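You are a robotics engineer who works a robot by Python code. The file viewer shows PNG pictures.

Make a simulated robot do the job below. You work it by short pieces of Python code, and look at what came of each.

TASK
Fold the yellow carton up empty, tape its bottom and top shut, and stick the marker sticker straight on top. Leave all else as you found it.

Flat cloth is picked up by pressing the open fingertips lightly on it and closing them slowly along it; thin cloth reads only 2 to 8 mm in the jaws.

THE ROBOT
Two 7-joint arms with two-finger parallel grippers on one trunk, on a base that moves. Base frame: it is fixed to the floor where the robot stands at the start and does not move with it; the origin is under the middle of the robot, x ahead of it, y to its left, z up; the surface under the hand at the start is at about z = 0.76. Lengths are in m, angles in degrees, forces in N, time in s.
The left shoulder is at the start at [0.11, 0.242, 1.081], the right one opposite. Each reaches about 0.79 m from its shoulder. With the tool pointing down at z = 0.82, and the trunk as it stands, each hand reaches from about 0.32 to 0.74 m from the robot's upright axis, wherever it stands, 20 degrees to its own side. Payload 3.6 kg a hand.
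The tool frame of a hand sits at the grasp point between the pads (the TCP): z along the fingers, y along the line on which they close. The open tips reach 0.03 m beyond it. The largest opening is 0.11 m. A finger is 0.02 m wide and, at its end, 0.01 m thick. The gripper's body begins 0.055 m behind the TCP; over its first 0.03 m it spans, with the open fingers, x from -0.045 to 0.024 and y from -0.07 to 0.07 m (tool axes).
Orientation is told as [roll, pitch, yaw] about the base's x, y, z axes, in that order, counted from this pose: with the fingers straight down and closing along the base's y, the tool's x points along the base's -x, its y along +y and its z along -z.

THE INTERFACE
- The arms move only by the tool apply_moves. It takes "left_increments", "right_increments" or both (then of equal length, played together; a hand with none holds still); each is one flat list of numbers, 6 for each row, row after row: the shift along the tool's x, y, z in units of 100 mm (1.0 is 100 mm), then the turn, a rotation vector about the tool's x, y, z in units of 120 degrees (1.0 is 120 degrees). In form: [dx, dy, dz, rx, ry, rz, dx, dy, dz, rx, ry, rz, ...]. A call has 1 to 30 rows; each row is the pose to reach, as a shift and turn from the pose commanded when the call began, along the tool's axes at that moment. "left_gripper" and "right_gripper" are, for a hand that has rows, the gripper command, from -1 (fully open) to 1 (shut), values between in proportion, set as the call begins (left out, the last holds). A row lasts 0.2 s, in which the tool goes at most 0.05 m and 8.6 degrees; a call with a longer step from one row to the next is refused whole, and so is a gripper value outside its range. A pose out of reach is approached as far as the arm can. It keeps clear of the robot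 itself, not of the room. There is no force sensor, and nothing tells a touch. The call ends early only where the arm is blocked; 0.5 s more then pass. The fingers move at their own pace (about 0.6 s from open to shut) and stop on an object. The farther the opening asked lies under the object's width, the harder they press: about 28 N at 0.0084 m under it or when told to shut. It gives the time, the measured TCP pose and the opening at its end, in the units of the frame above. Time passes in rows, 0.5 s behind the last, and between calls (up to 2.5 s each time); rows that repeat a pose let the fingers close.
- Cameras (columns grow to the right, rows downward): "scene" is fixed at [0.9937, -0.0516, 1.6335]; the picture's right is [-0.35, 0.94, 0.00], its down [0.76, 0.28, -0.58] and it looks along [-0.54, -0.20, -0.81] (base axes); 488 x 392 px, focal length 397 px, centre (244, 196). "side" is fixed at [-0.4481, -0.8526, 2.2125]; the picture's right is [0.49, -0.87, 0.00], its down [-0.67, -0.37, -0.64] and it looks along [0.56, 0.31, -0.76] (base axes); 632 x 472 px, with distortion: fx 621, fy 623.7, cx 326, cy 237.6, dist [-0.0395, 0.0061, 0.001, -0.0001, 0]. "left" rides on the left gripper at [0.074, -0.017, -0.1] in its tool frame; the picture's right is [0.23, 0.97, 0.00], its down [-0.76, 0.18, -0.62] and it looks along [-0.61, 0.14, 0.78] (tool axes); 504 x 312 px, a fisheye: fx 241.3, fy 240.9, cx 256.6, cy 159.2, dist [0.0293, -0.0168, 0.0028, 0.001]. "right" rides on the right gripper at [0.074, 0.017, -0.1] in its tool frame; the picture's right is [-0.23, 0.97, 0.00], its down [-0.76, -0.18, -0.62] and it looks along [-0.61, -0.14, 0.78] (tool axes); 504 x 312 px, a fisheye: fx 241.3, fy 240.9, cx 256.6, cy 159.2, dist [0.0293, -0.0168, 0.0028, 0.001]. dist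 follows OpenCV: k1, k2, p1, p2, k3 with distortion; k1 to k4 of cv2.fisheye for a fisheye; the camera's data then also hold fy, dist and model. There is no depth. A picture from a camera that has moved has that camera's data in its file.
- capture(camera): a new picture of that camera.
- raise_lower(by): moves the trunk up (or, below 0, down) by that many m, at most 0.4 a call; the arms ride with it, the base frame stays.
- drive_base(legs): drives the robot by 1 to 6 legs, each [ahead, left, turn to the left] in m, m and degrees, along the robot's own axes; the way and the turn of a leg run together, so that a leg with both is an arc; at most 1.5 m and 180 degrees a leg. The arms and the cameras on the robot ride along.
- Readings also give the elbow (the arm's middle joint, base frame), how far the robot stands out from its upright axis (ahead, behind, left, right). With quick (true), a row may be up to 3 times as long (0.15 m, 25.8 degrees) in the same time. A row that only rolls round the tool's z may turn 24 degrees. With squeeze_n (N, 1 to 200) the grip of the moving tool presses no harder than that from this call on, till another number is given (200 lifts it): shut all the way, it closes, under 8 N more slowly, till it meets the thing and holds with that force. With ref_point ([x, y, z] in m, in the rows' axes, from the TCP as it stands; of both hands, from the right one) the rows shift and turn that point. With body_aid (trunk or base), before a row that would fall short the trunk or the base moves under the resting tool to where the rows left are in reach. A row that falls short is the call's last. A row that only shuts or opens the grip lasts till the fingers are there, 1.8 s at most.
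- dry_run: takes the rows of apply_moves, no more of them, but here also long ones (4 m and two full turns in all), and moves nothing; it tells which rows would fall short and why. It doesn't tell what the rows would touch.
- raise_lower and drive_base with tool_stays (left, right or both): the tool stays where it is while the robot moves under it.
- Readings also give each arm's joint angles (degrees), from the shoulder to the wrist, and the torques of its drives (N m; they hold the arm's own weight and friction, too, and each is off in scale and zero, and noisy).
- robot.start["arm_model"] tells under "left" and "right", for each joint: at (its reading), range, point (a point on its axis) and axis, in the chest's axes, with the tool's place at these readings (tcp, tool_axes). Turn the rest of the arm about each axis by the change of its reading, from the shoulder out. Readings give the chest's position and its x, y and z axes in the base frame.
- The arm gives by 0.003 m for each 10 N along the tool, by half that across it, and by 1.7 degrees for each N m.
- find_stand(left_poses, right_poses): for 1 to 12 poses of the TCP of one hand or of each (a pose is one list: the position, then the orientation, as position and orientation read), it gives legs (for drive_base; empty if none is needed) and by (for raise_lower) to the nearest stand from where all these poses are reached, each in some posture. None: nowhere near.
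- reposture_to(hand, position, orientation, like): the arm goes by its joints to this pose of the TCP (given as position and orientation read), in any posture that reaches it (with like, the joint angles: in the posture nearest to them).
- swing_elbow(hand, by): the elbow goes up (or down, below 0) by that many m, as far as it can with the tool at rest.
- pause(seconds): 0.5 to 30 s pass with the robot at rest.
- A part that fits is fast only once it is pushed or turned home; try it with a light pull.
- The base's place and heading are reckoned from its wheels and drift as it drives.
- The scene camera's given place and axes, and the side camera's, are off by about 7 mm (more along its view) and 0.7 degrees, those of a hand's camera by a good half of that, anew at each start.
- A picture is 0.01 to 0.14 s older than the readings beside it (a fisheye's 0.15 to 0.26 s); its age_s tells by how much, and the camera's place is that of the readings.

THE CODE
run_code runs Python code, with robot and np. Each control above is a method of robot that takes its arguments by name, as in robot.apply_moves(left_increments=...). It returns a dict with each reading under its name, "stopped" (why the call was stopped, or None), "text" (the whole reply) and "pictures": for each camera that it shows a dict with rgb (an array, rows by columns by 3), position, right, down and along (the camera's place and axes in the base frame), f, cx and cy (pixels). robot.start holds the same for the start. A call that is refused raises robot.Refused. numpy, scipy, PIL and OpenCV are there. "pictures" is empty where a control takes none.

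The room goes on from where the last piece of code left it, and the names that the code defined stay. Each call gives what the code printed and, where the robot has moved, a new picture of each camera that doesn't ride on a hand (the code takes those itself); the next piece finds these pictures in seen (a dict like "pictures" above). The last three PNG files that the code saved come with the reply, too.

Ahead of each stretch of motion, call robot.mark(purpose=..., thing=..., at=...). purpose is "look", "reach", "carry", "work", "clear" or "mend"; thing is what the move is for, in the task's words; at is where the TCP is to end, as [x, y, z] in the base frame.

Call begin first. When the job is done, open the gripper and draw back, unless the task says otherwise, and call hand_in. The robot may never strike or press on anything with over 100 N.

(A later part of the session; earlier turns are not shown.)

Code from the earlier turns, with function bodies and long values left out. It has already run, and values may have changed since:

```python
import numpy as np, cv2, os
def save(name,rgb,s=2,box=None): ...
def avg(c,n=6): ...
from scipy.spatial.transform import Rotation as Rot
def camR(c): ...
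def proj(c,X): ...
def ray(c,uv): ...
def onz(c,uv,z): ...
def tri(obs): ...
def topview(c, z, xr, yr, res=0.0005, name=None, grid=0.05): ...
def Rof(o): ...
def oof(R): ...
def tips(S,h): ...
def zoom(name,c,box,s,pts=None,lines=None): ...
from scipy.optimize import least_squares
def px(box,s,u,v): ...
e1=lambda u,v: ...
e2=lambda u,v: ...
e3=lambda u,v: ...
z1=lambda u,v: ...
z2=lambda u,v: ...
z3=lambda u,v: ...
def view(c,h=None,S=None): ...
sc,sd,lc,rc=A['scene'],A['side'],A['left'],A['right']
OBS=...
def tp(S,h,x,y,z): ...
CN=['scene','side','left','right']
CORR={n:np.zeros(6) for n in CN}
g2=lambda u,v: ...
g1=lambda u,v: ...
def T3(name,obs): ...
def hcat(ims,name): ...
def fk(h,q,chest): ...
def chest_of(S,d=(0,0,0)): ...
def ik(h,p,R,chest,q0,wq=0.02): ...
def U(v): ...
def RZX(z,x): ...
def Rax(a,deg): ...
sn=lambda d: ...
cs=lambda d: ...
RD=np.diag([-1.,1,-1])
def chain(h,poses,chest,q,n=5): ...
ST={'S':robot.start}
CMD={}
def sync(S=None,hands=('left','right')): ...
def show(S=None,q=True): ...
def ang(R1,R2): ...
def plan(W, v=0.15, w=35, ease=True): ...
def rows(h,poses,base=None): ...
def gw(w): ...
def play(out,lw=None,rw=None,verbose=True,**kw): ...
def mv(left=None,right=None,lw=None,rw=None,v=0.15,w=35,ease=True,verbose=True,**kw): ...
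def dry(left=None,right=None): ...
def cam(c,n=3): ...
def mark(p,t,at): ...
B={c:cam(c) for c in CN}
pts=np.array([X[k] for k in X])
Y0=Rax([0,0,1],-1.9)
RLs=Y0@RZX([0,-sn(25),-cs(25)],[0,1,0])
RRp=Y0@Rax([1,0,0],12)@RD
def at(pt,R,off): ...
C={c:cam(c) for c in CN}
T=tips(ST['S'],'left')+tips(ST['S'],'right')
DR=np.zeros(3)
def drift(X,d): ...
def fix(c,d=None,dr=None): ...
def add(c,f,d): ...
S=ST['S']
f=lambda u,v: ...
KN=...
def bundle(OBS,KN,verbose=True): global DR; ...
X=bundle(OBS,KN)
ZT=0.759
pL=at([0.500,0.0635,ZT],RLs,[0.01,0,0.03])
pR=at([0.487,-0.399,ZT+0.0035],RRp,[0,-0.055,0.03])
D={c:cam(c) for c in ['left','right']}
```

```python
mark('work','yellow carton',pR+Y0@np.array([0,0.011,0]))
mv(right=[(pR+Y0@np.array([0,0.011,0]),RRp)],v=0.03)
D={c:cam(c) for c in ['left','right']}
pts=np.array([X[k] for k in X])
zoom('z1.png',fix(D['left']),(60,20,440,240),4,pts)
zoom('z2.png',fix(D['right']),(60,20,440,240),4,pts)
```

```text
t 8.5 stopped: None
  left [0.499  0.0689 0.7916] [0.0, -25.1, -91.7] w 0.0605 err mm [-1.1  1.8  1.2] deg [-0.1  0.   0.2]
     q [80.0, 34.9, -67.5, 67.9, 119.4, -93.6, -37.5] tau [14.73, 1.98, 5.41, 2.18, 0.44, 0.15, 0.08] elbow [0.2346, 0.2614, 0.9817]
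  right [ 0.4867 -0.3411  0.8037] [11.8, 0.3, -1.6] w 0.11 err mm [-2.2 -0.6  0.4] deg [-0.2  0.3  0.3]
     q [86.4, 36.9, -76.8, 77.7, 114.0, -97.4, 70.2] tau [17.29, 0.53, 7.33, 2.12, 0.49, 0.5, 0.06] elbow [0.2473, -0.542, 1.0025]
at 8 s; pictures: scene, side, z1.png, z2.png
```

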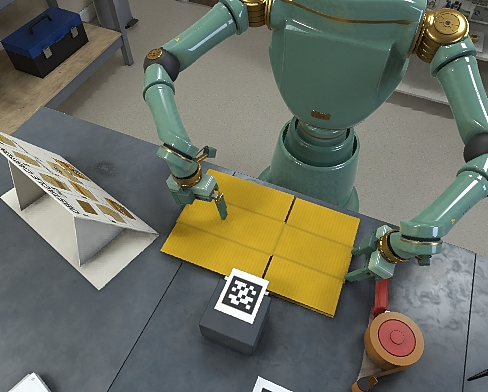

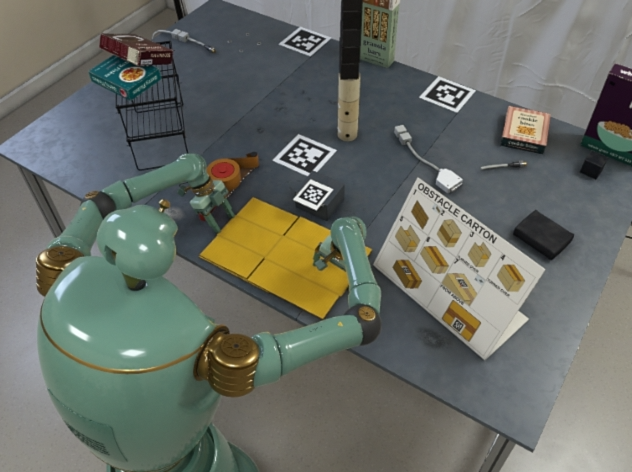

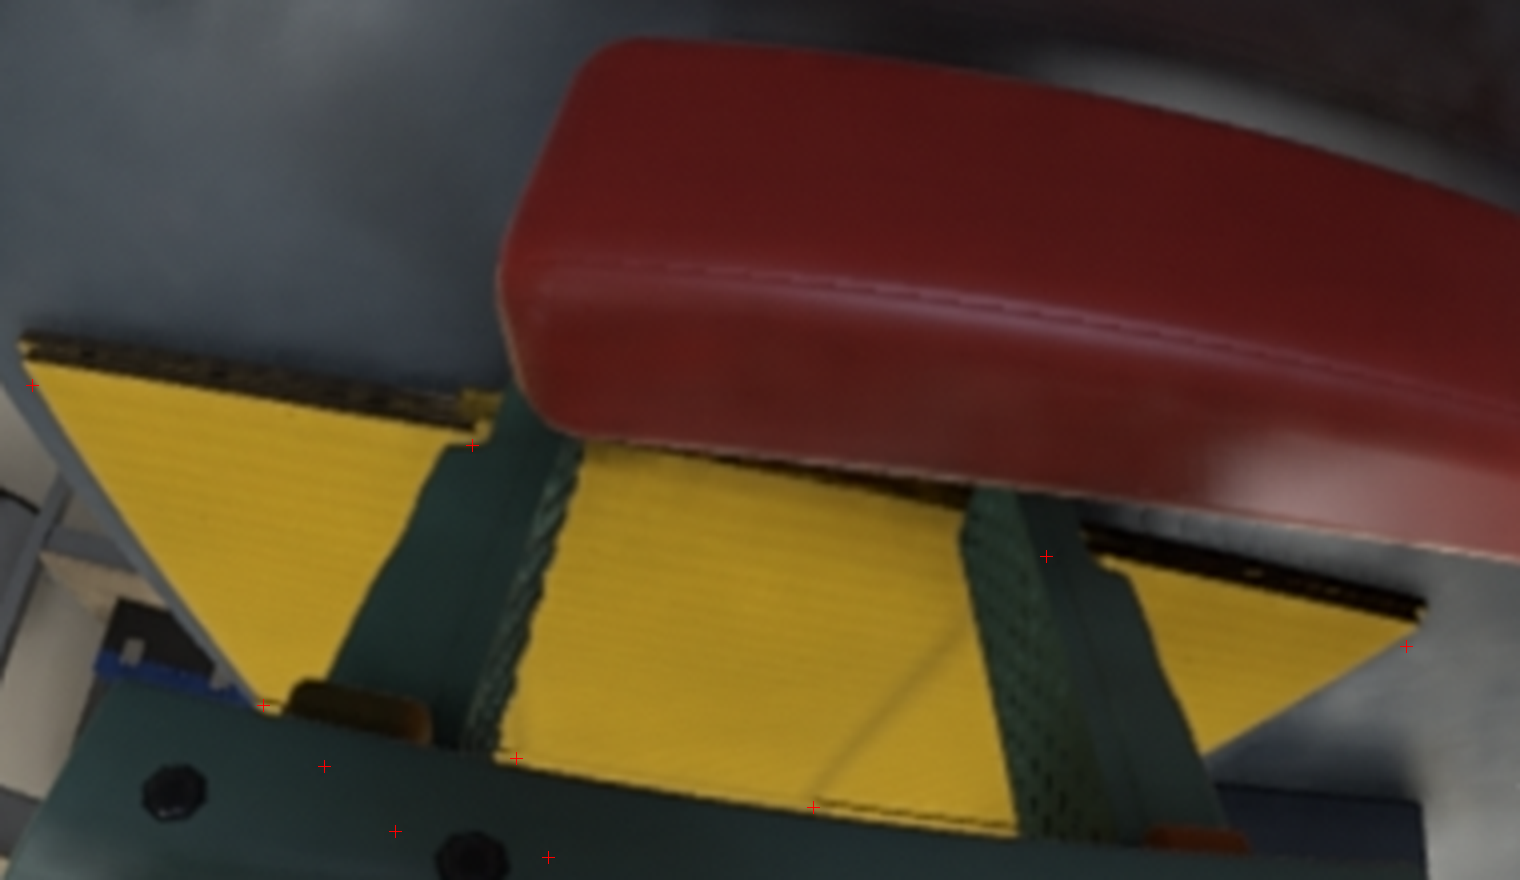

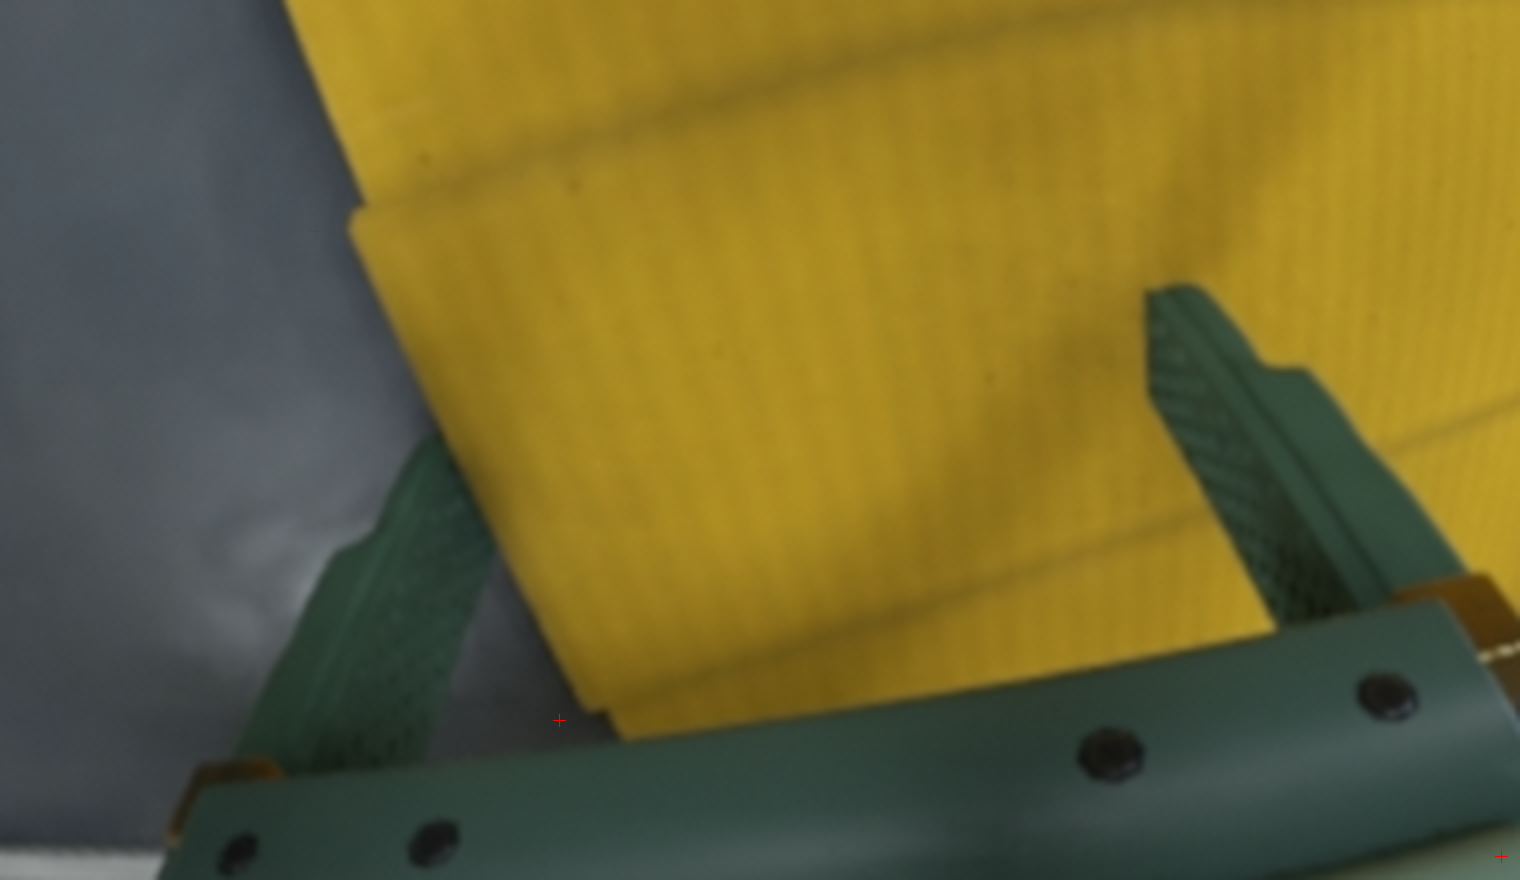

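```python
c0=CMD['right'][0]+CMD['right'][1]@np.array([0,-0.055,0.024])
ey=Y0@np.array([0,1.,0]); ez=np.array([0,0,1.]); ex=Y0@np.array([1.,0,0])
h4=c0+0.179*(cs(2.5)*ey-sn(2.5)*ez)
def pushpose(th,al,d,extra):
    c=h4+(0.179-extra)*(-cs(th)*ey+sn(th)*ez); R=Y0@Rax([1,0,0],al)@RD
    return at(c,R,[0,-0.055,0.03-d]),R
Wp=[pushpose(3,12,0.006,0.002),pushpose(10,15,0.006,0.002),pushpose(20,20,0.006,0.002),pushpose(30,25,0.008,0.002),pushpose(40,30,0.016,0.001)]
mark('work','yellow carton',Wp[-1][0])
mv(right=Wp,v=[0.01,0.05,0.07,0.07,0.07])
D={c:cam(c) for c in CN}
zoom('z1.png',fix(D['scene']),(130,130,400,340),5)
zoom('z2.png',fix(D['right']),(0,0,504,312),2.5)
zoom('z3.png',fix(D['side']),(170,150,400,330),6)
```

```text
t 11.3 stopped: None
  left [0.4997 0.0693 0.7933] [0.1, -25.1, -91.6] w 0.0605 err mm [-0.4  2.2  2.9] deg [-0.1 -0.1  0.3]
     q [80.3, 35.1, -67.5, 67.9, 119.5, -93.9, -37.3] tau [12.09, -0.51, 4.41, 3.24, 0.69, 0.5, 0.06] elbow [0.2337, 0.2648, 0.9808]
  right [ 0.4888 -0.3065  0.9157] [30.0, 0.2, -1.7] w 0.11 err mm [-1.3 -0.3  1.1] deg [0.  0.2 0.2]
     q [91.5, 39.7, -68.6, 80.4, 130.3, -97.7, 70.2] tau [16.34, 0.07, 7.78, 1.75, 0.69, 0.72, 0.01] elbow [0.245, -0.5547, 1.0345]
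at 11 s; pictures: scene, side, z1.png, z2.png, z3.png
```

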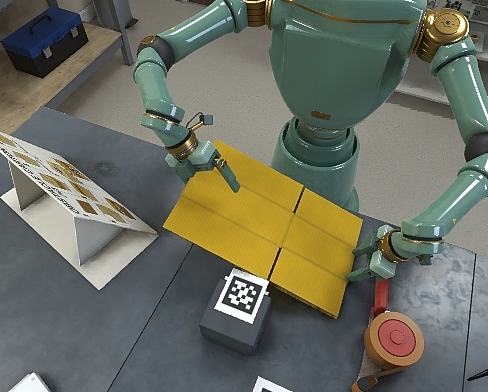

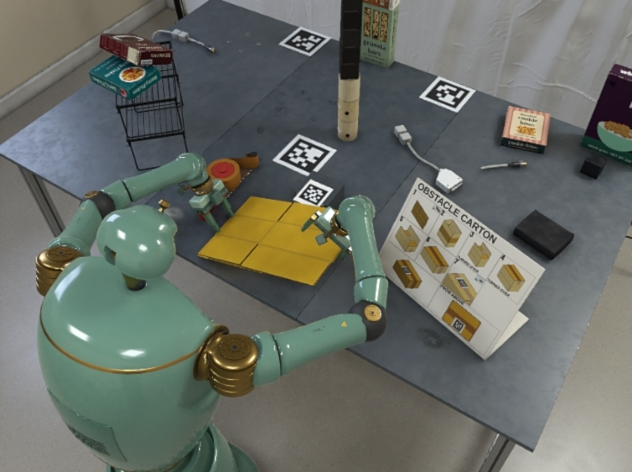

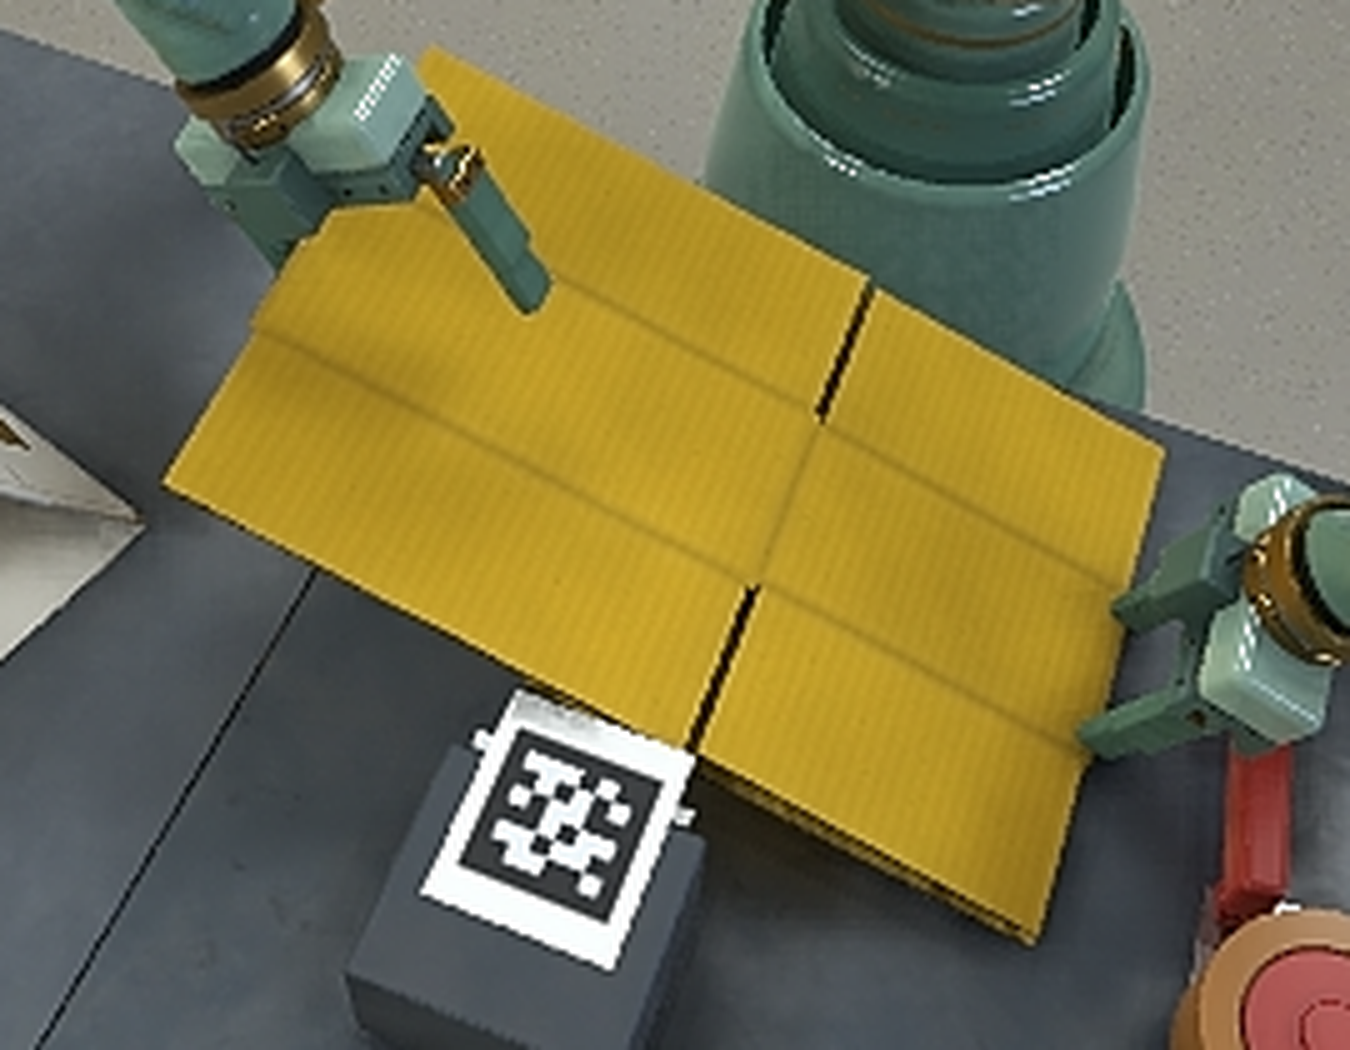

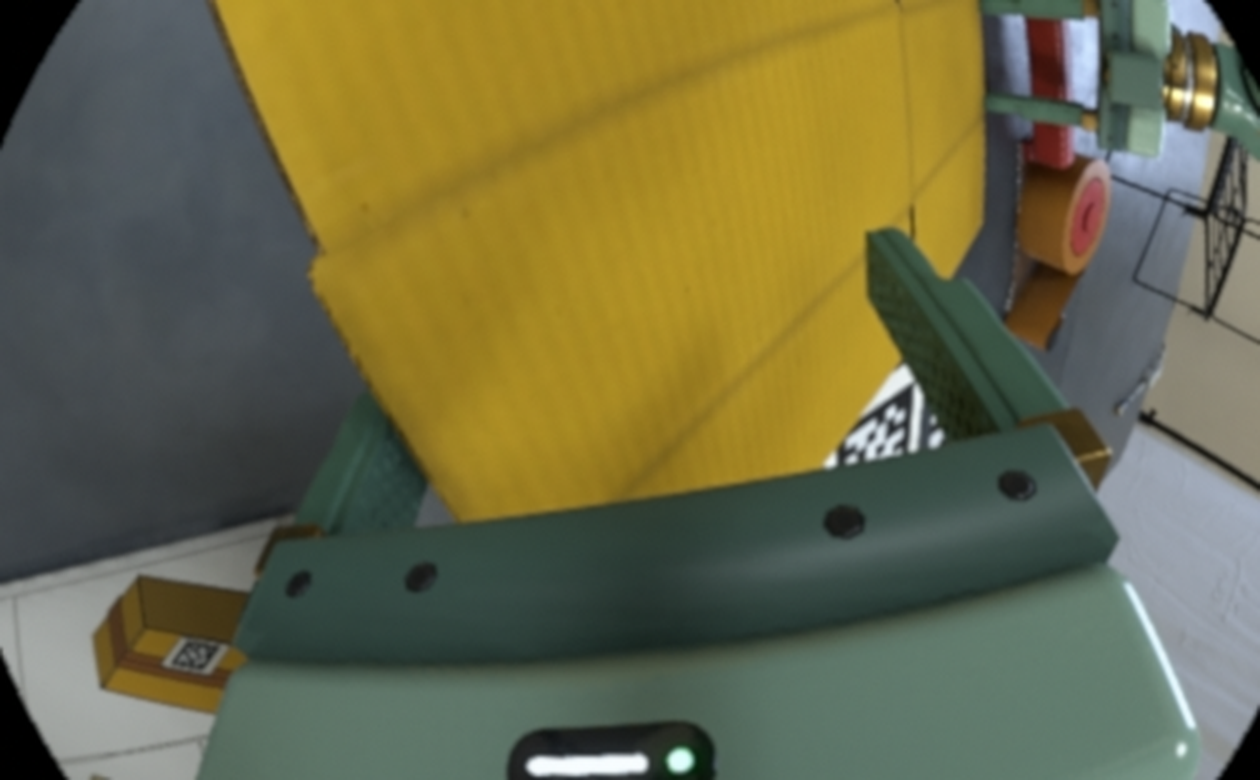

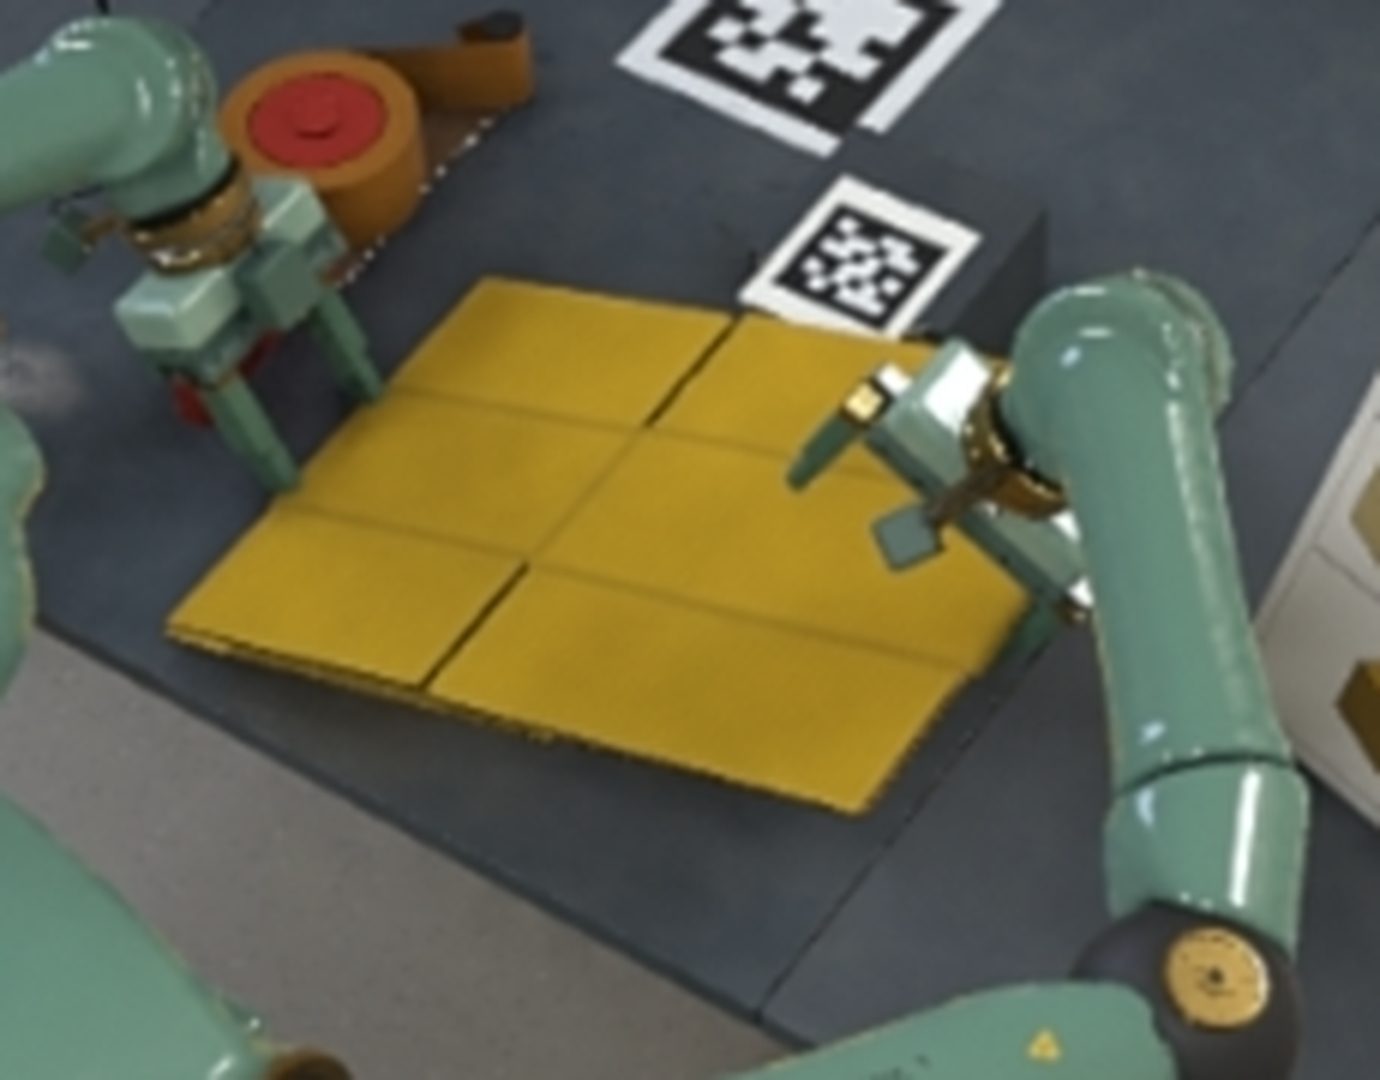

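```python
a=lambda u,v:px((130,130),5,u,v); b=lambda u,v:px((170,150),6,u,v)
Q={}
for k,(u1,u2) in dict(Bnr=((430,47),(860,812)),Bns=((868,277),(430,690)),Anl=((1165,452),(167,625)),h2n=((822,422),(528,563)),h2f=((753,586),(648,426)),Afl=((1033,935),(487,277)),Bfs=((690,748),(743,314))).items():
    Q[k]=T3(k,[(sc,a(*u1)),(sd,b(*u2))])
T3('h3n',[(sd,b(973,677)),(D['right'],np.array([311,270])/2.5)])
print('A slope',np.degrees(np.arctan2(Q['Bns'][2]-Q['Anl'][2],Q['Anl'][1]-Q['Bns'][1])),'B slope',np.degrees(np.arctan2(Q['Bnr'][2]-Q['Bns'][2],Q['Bns'][1]-Q['Bnr'][1])))
zoom('z1.png',fix(D['left']),(0,0,504,312),3)
zoom('z2.png',fix(D['scene']),(200,240,350,340),10)
```

```text
Bnr [ 0.3491 -0.352   0.9039] [[0.0, -0.0], [0.0, -0.0]]
Bns [ 0.3559 -0.1123  0.8295] [[-0.3, 0.1], [-0.3, -0.1]]
Anl [0.3624 0.0574 0.7661] [[0.1, -0.0], [0.0, 0.0]]
h2n [ 0.4458 -0.109   0.8249] [[0.2, -0.0], [0.2, 0.0]]
h2f [ 0.5461 -0.1139  0.8282] [[0.1, -0.0], [0.0, -0.0]]
Afl [0.6365 0.0488 0.7691] [[0.5, -0.1], [0.3, 0.1]]
Bfs [ 0.6327 -0.1161  0.8298] [[-0.0, -0.0], [-0.0, -0.0]]
h3n [ 0.4391 -0.358   0.9013] [[0.1, -0.1], [0.2, -1.1]]
A slope 20.46057248210983 B slope 17.266804601019512
at 11 s; pictures: z1.png, z2.png
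```

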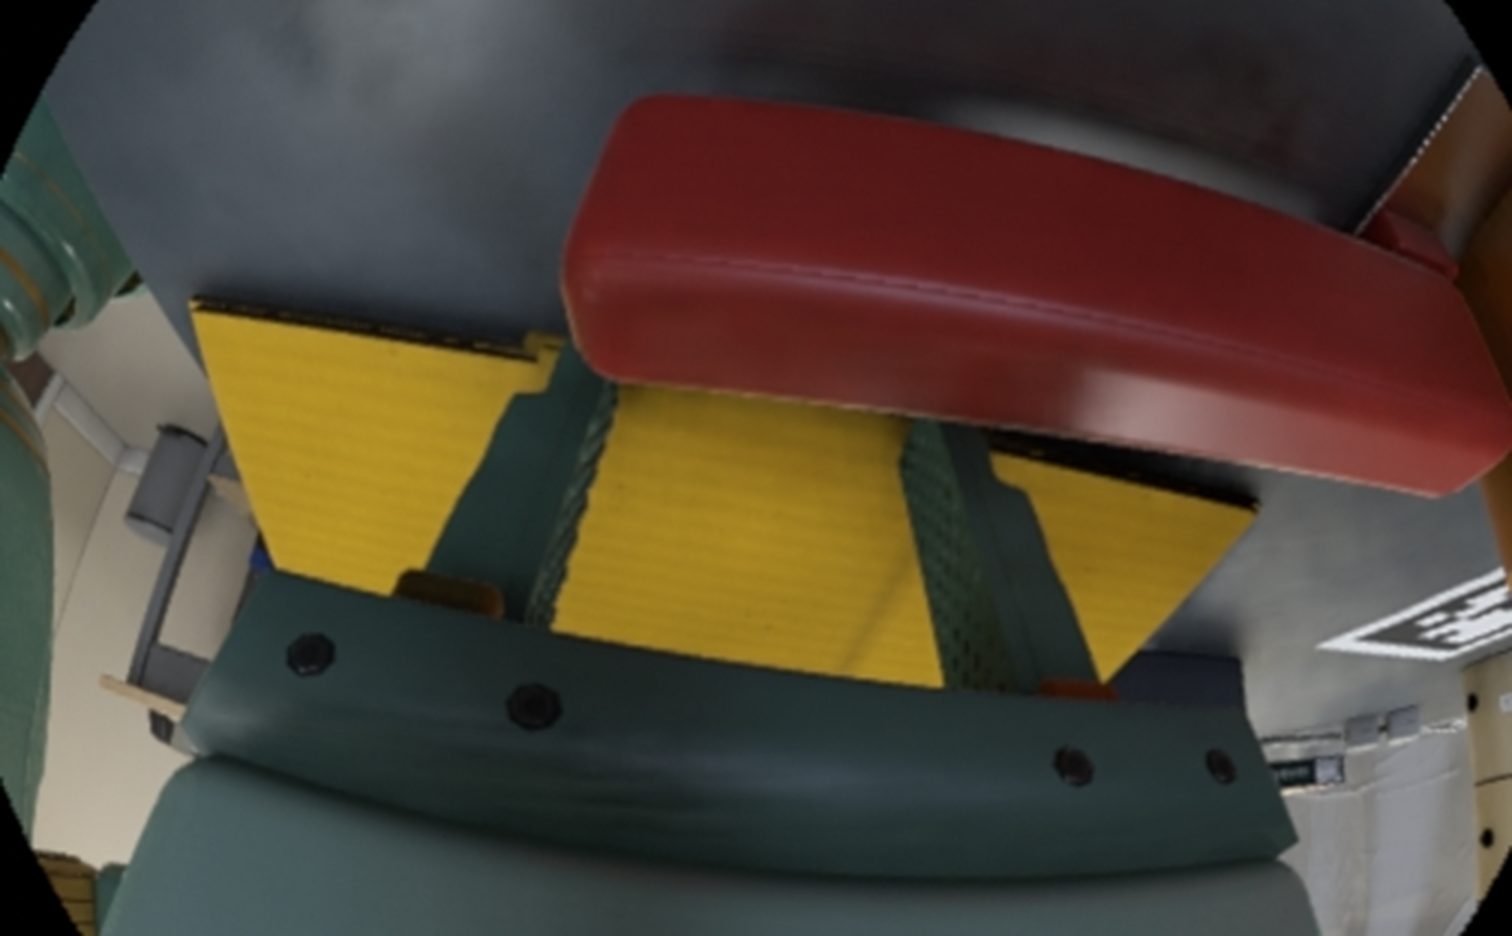

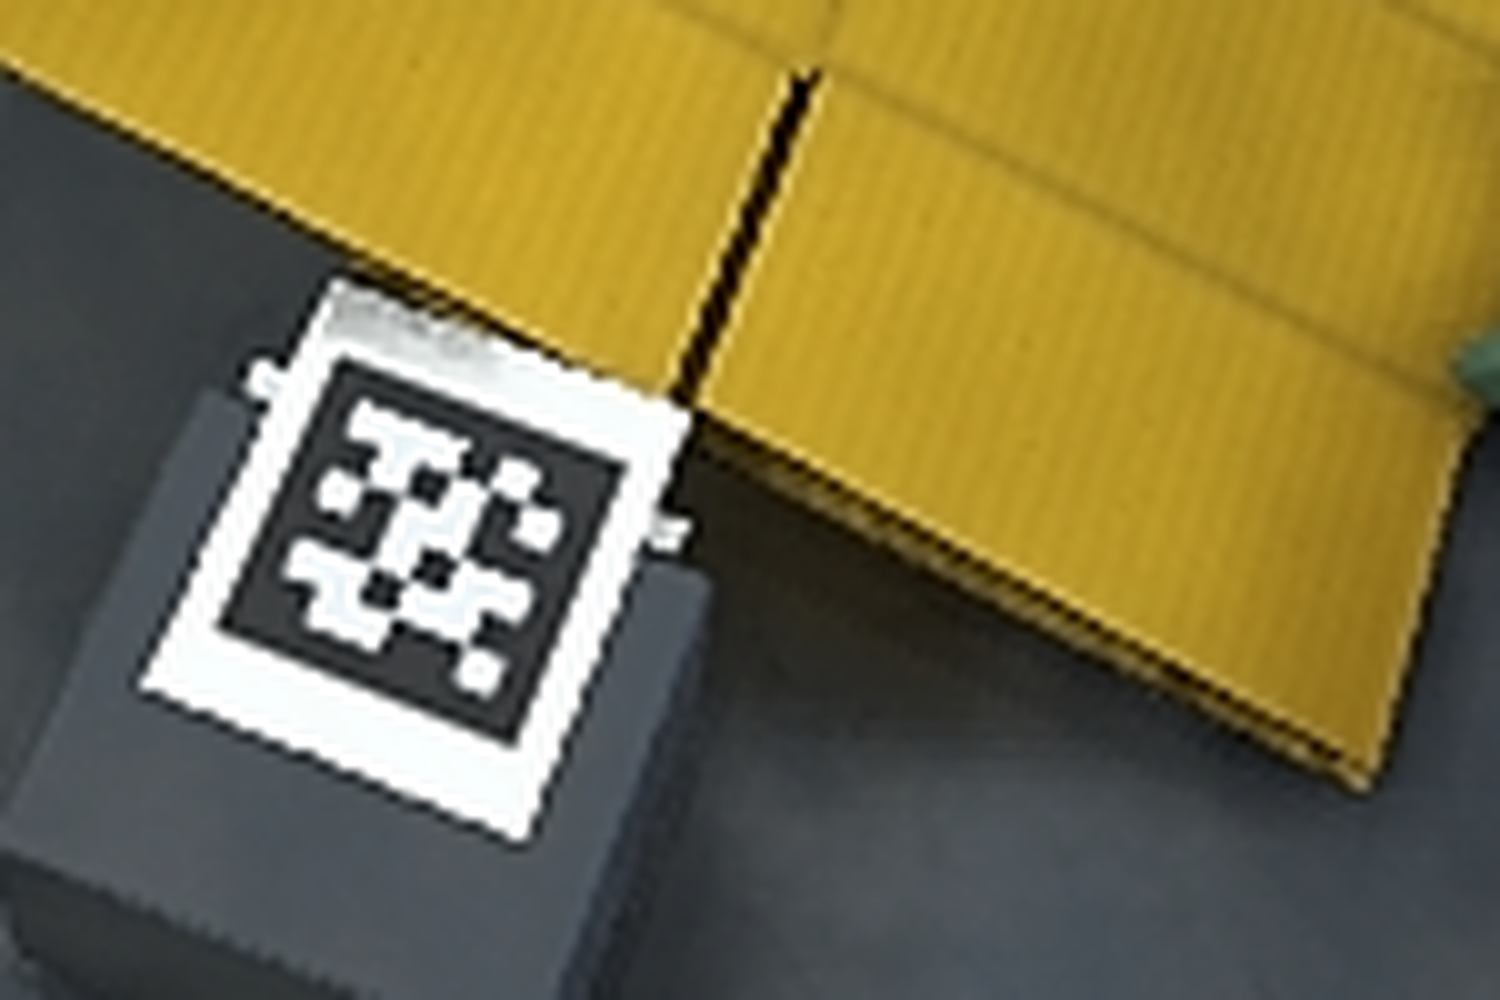

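```python
sh=-0.012*ex
def RL(beta): return Y0@RZX([0,-sn(beta),-cs(beta)],[0,1,0])
def lstop(y,z,beta): return at([0.488,y,z],RL(beta),[-0.01,0,0.03]),RL(beta)
pl,Rl=CMD['left']; pr,Rr=CMD['right']
WL=[(pl+sh,Rl),lstop(0.061,0.7695,23),lstop(0.062,0.7645,13),lstop(0.061,0.7600,4)]
WR=[(pr+sh,Rr)]*4
mark('mend','yellow carton',WL[-1][0])
mv(WL,WR,v=0.03,w=20)
D={c:cam(c) for c in CN}
zoom('z1.png',fix(D['scene']),(130,130,400,340),5)
zoom('z2.png',fix(D['left']),(0,0,504,312),3)
zoom('z3.png',fix(D['side']),(170,150,400,330),6)
```

```text
t 14.2 stopped: None
  left [0.4887 0.076  0.798 ] [0.1, -4.5, -91.5] w 0.0605 err mm [0.3 2.9 8.8] deg [-0.5 -0.1  0.4]
     q [86.8, 32.9, -77.3, 74.6, 110.8, -103.7, -19.5] tau [8.43, -0.06, 2.13, 0.96, 0.09, 0.32, 0.01] elbow [0.2505, 0.2522, 1.0012]
  right [ 0.4747 -0.3062  0.9151] [30.0, 0.1, -1.8] w 0.11 err mm [-3.4 -0.4  0.5] deg [0.  0.1 0.1]
     q [90.9, 41.4, -68.6, 84.3, 129.8, -96.5, 71.7] tau [16.75, -0.78, 7.45, 1.39, 0.66, 0.75, 0.09] elbow [0.241, -0.5626, 1.0304]
at 14 s; pictures: scene, side, z1.png, z2.png, z3.png
```

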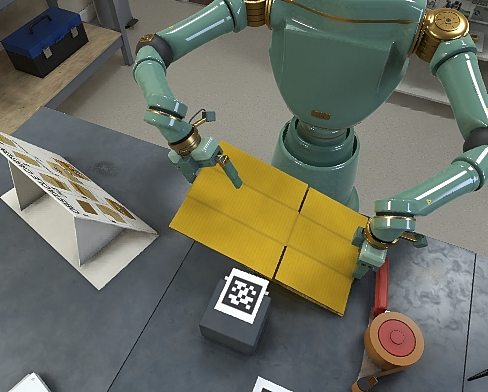

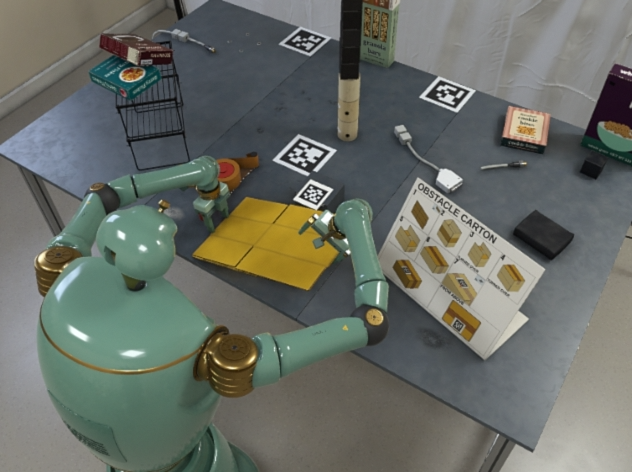

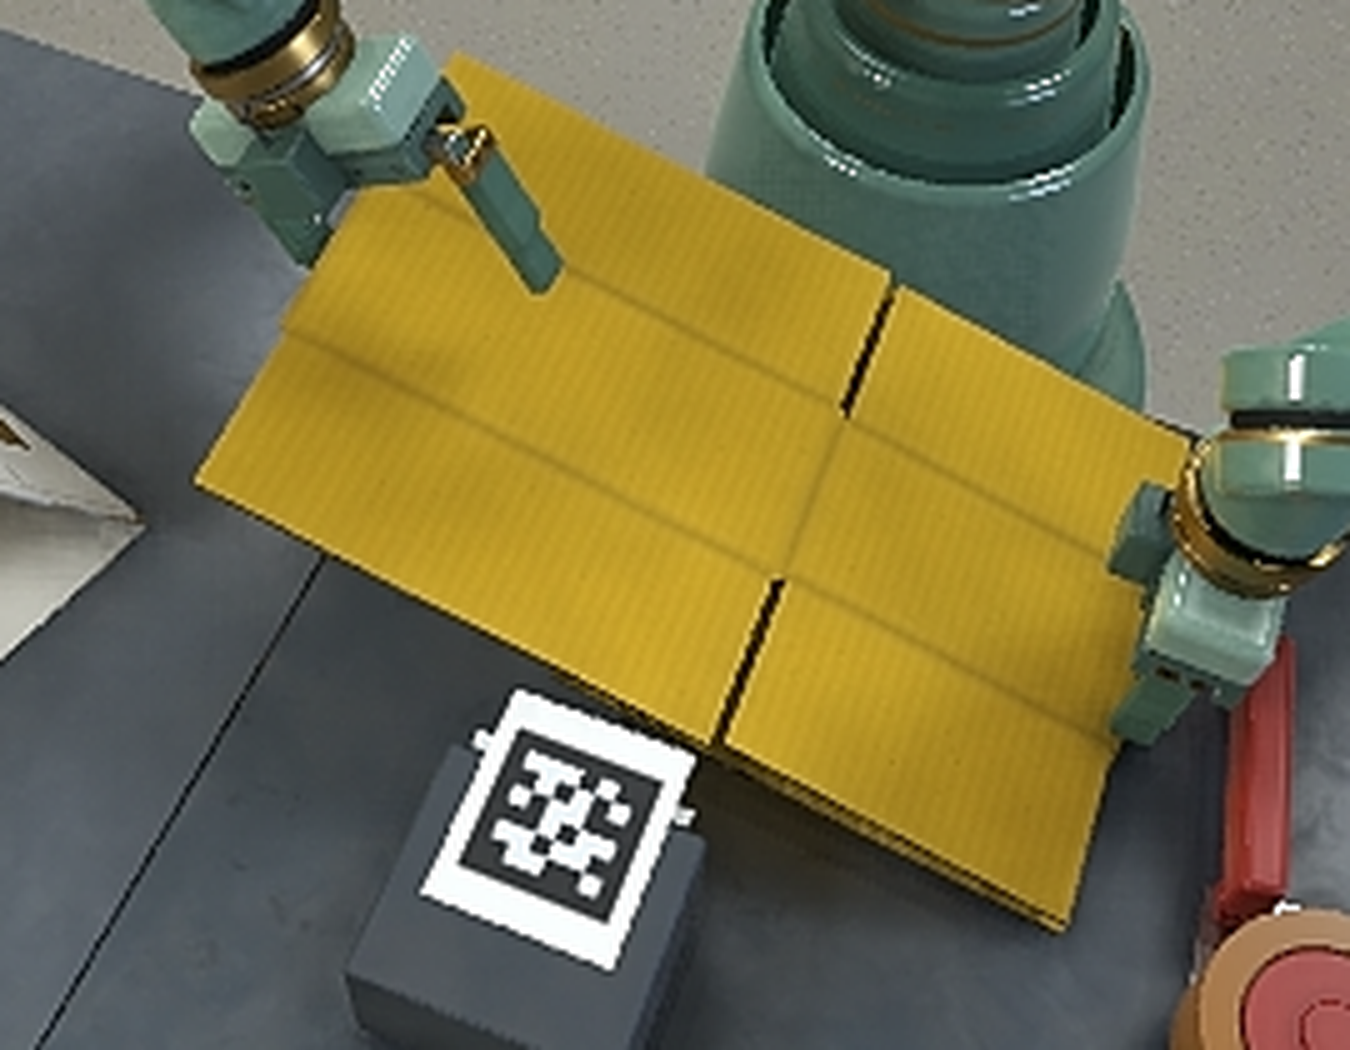

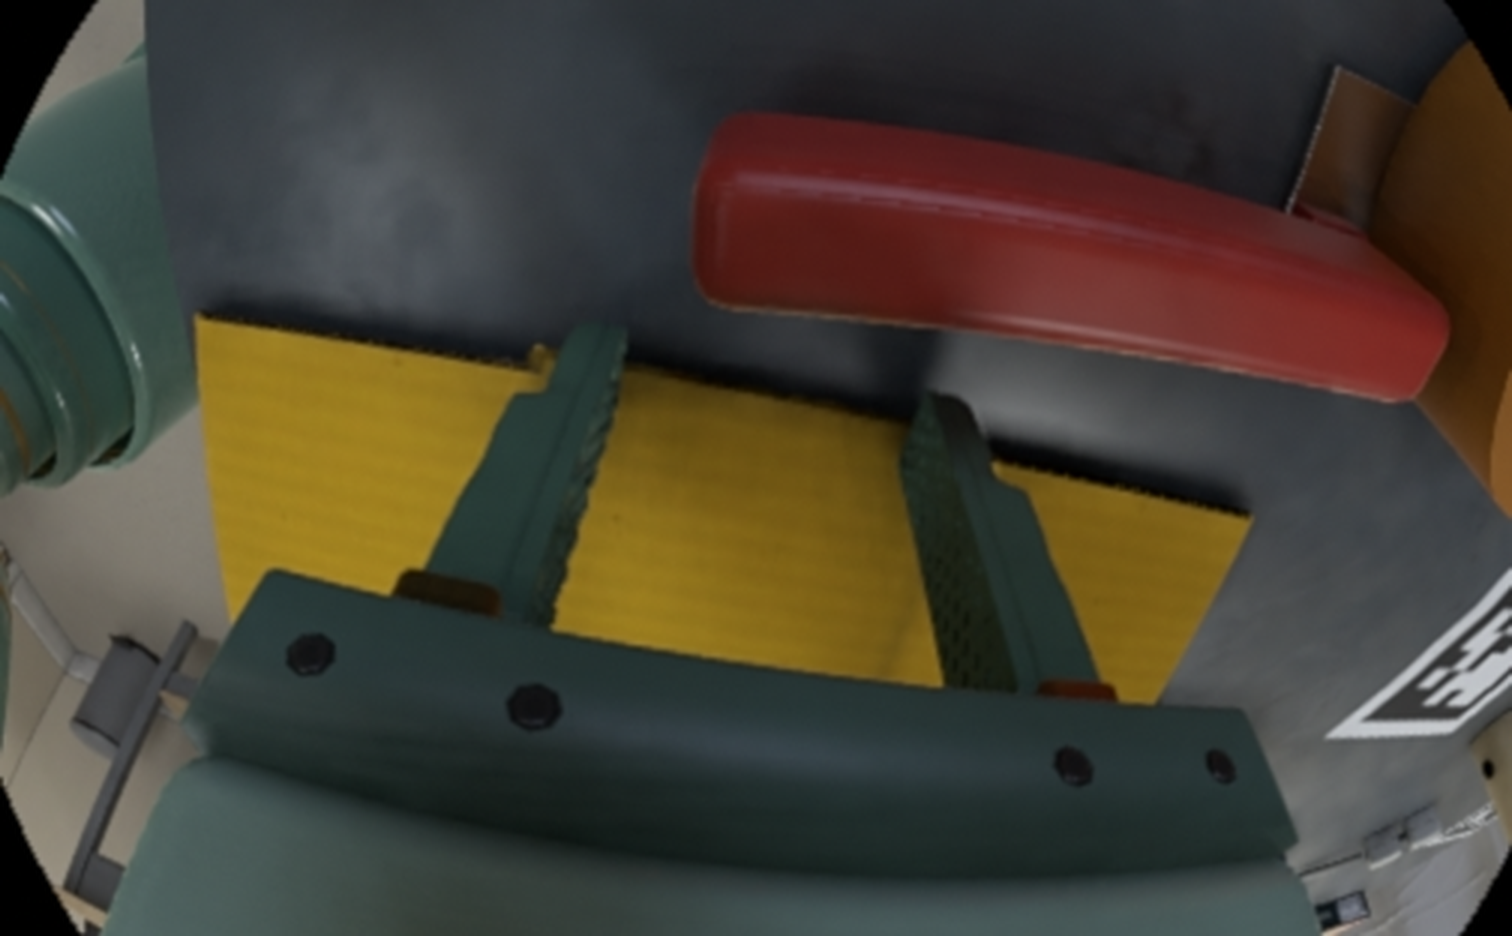

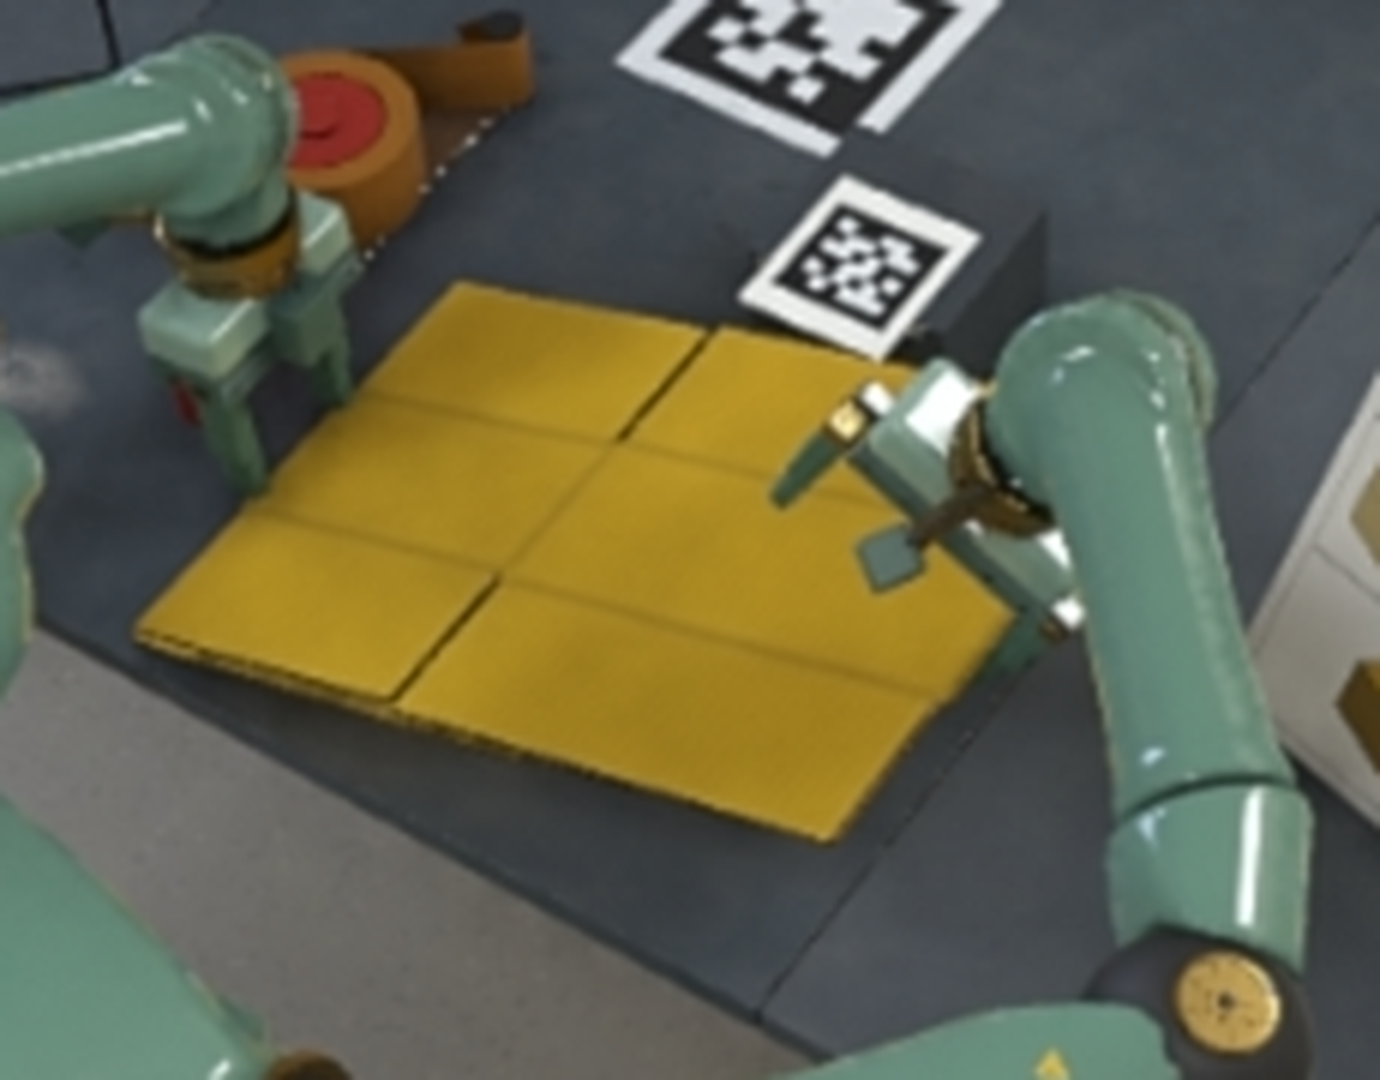

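```python
Q={}
for k,(u1,u2) in dict(Bnr=((455,53),(830,840)),Bns=((890,272),(398,703)),h2n=((847,416),(498,577)),h2f=((780,578),(620,440)),Afl=((1068,922),(458,282)),Bfs=((714,745),(718,325))).items():
    Q[k]=T3(k,[(sc,a(*u1)),(sd,b(*u2))])
T3('Anl',[(sd,b(133,632)),(D['left'],z3(197,319))]); T3('Afl',[(sd,b(458,282)),(sc,a(1068,922)),(D['left'],z3(1251,519))])
print(onz(fix(D['left']),z3(533,346),0.760), onz(fix(D['left']),z3(700,385),0.7655))
print('tip',tp(ST['S'],'left',-0.01,0,0.03))
```

```text
Bnr [ 0.3376 -0.3435  0.8915] [[0.1, -0.0], [0.1, -0.0]]
Bns [ 0.3449 -0.1022  0.8252] [[-0.0, -0.0], [-0.0, -0.0]]
h2n [ 0.4346 -0.0987  0.8199] [[0.3, -0.1], [0.2, 0.0]]
h2f [ 0.535  -0.1039  0.8232] [[0.0, -0.0], [0.0, -0.0]]
Afl [0.6257 0.0613 0.769 ] [[0.1, -0.0], [0.1, 0.0]]
Bfs [ 0.6247 -0.1066  0.824 ] [[0.3, -0.1], [0.2, 0.0]]
Anl [0.3513 0.0704 0.7648] [[0.0, -0.0], [-0.1, -0.1]]
Afl [0.6254 0.0622 0.7661] [[-0.2, 0.6], [0.3, 0.4], [1.1, 1.8]]
[0.43815718 0.07143143 0.76      ] [0.47461881 0.07215731 0.7655    ]
tip [0.48842976 0.06367991 0.76887712]
at 14 s; pictures: none, as the robot has not moved
```

```python
WL=[lstop(0.062,0.776,4),lstop(0.0755,0.774,4),lstop(0.0765,0.7605,4)]
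mark('mend','yellow carton',WL[-1][0])
mv(WL,v=0.04,verbose=False); show(q=False)
def rfork(y,z,al,d,w=0.11):
    R=Y0@Rax([1,0,0],al)@RD
    return at([0.475,y,z],R,[0,-w/2,0.03-d]),R
WL=[lstop(0.069,0.7605,4),lstop(0.059,0.7605,4),lstop(0.049,0.760,4)]
WR=[rfork(-0.351,0.886,37,0.03),rfork(-0.360,0.890,44,0.05),rfork(-0.370,0.894,47,0.072)]
mark('work','yellow carton',WR[-1][0])
mv(WL,WR,v=0.04,w=20)
D={c:cam(c) for c in CN}
zoom('z1.png',fix(D['right']),(0,0,504,312),3)
zoom('z2.png',fix(D['left']),(0,0,504,312),3)
zoom('z3.png',fix(D['side']),(170,150,400,330),6)
```

```text
t 15.9 stopped: None
  left [0.4877 0.0883 0.7969] [0.1, -4.3, -91.8] w 0.0605 err mm [-0.7 -0.3  7.2] deg [-0.3 -0.1  0.1]
  right [ 0.4749 -0.3056  0.915 ] [30.1, 0.1, -1.7] w 0.11 err mm [-3.2  0.2  0.4] deg [0.1 0.1 0.2]
t 17.4 stopped: None
  left [0.4891 0.063  0.7968] [0.2, -3.4, -91.6] w 0.0604 err mm [0.7 1.9 7.6] deg [ 0.6 -0.2  0.3]
     q [87.0, 31.2, -77.8, 74.6, 110.2, -104.5, -17.5] tau [9.65, -2.39, 2.97, 1.86, 0.83, 0.94, 0.06] elbow [0.2557, 0.2433, 1.0023]
  right [ 0.4747 -0.3021  0.9061] [46.8, 0.0, -1.8] w 0.11 err mm [-2.6 -0.3  0.5] deg [-0.2  0.   0.1]
     q [80.7, 43.8, -60.2, 83.0, 135.1, -86.5, 57.9] tau [15.94, 1.94, 7.12, 1.47, 0.53, 0.43, 0.06] elbow [0.218, -0.5735, 0.9975]
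at 17 s; pictures: scene, side, z1.png, z2.png, z3.png
```

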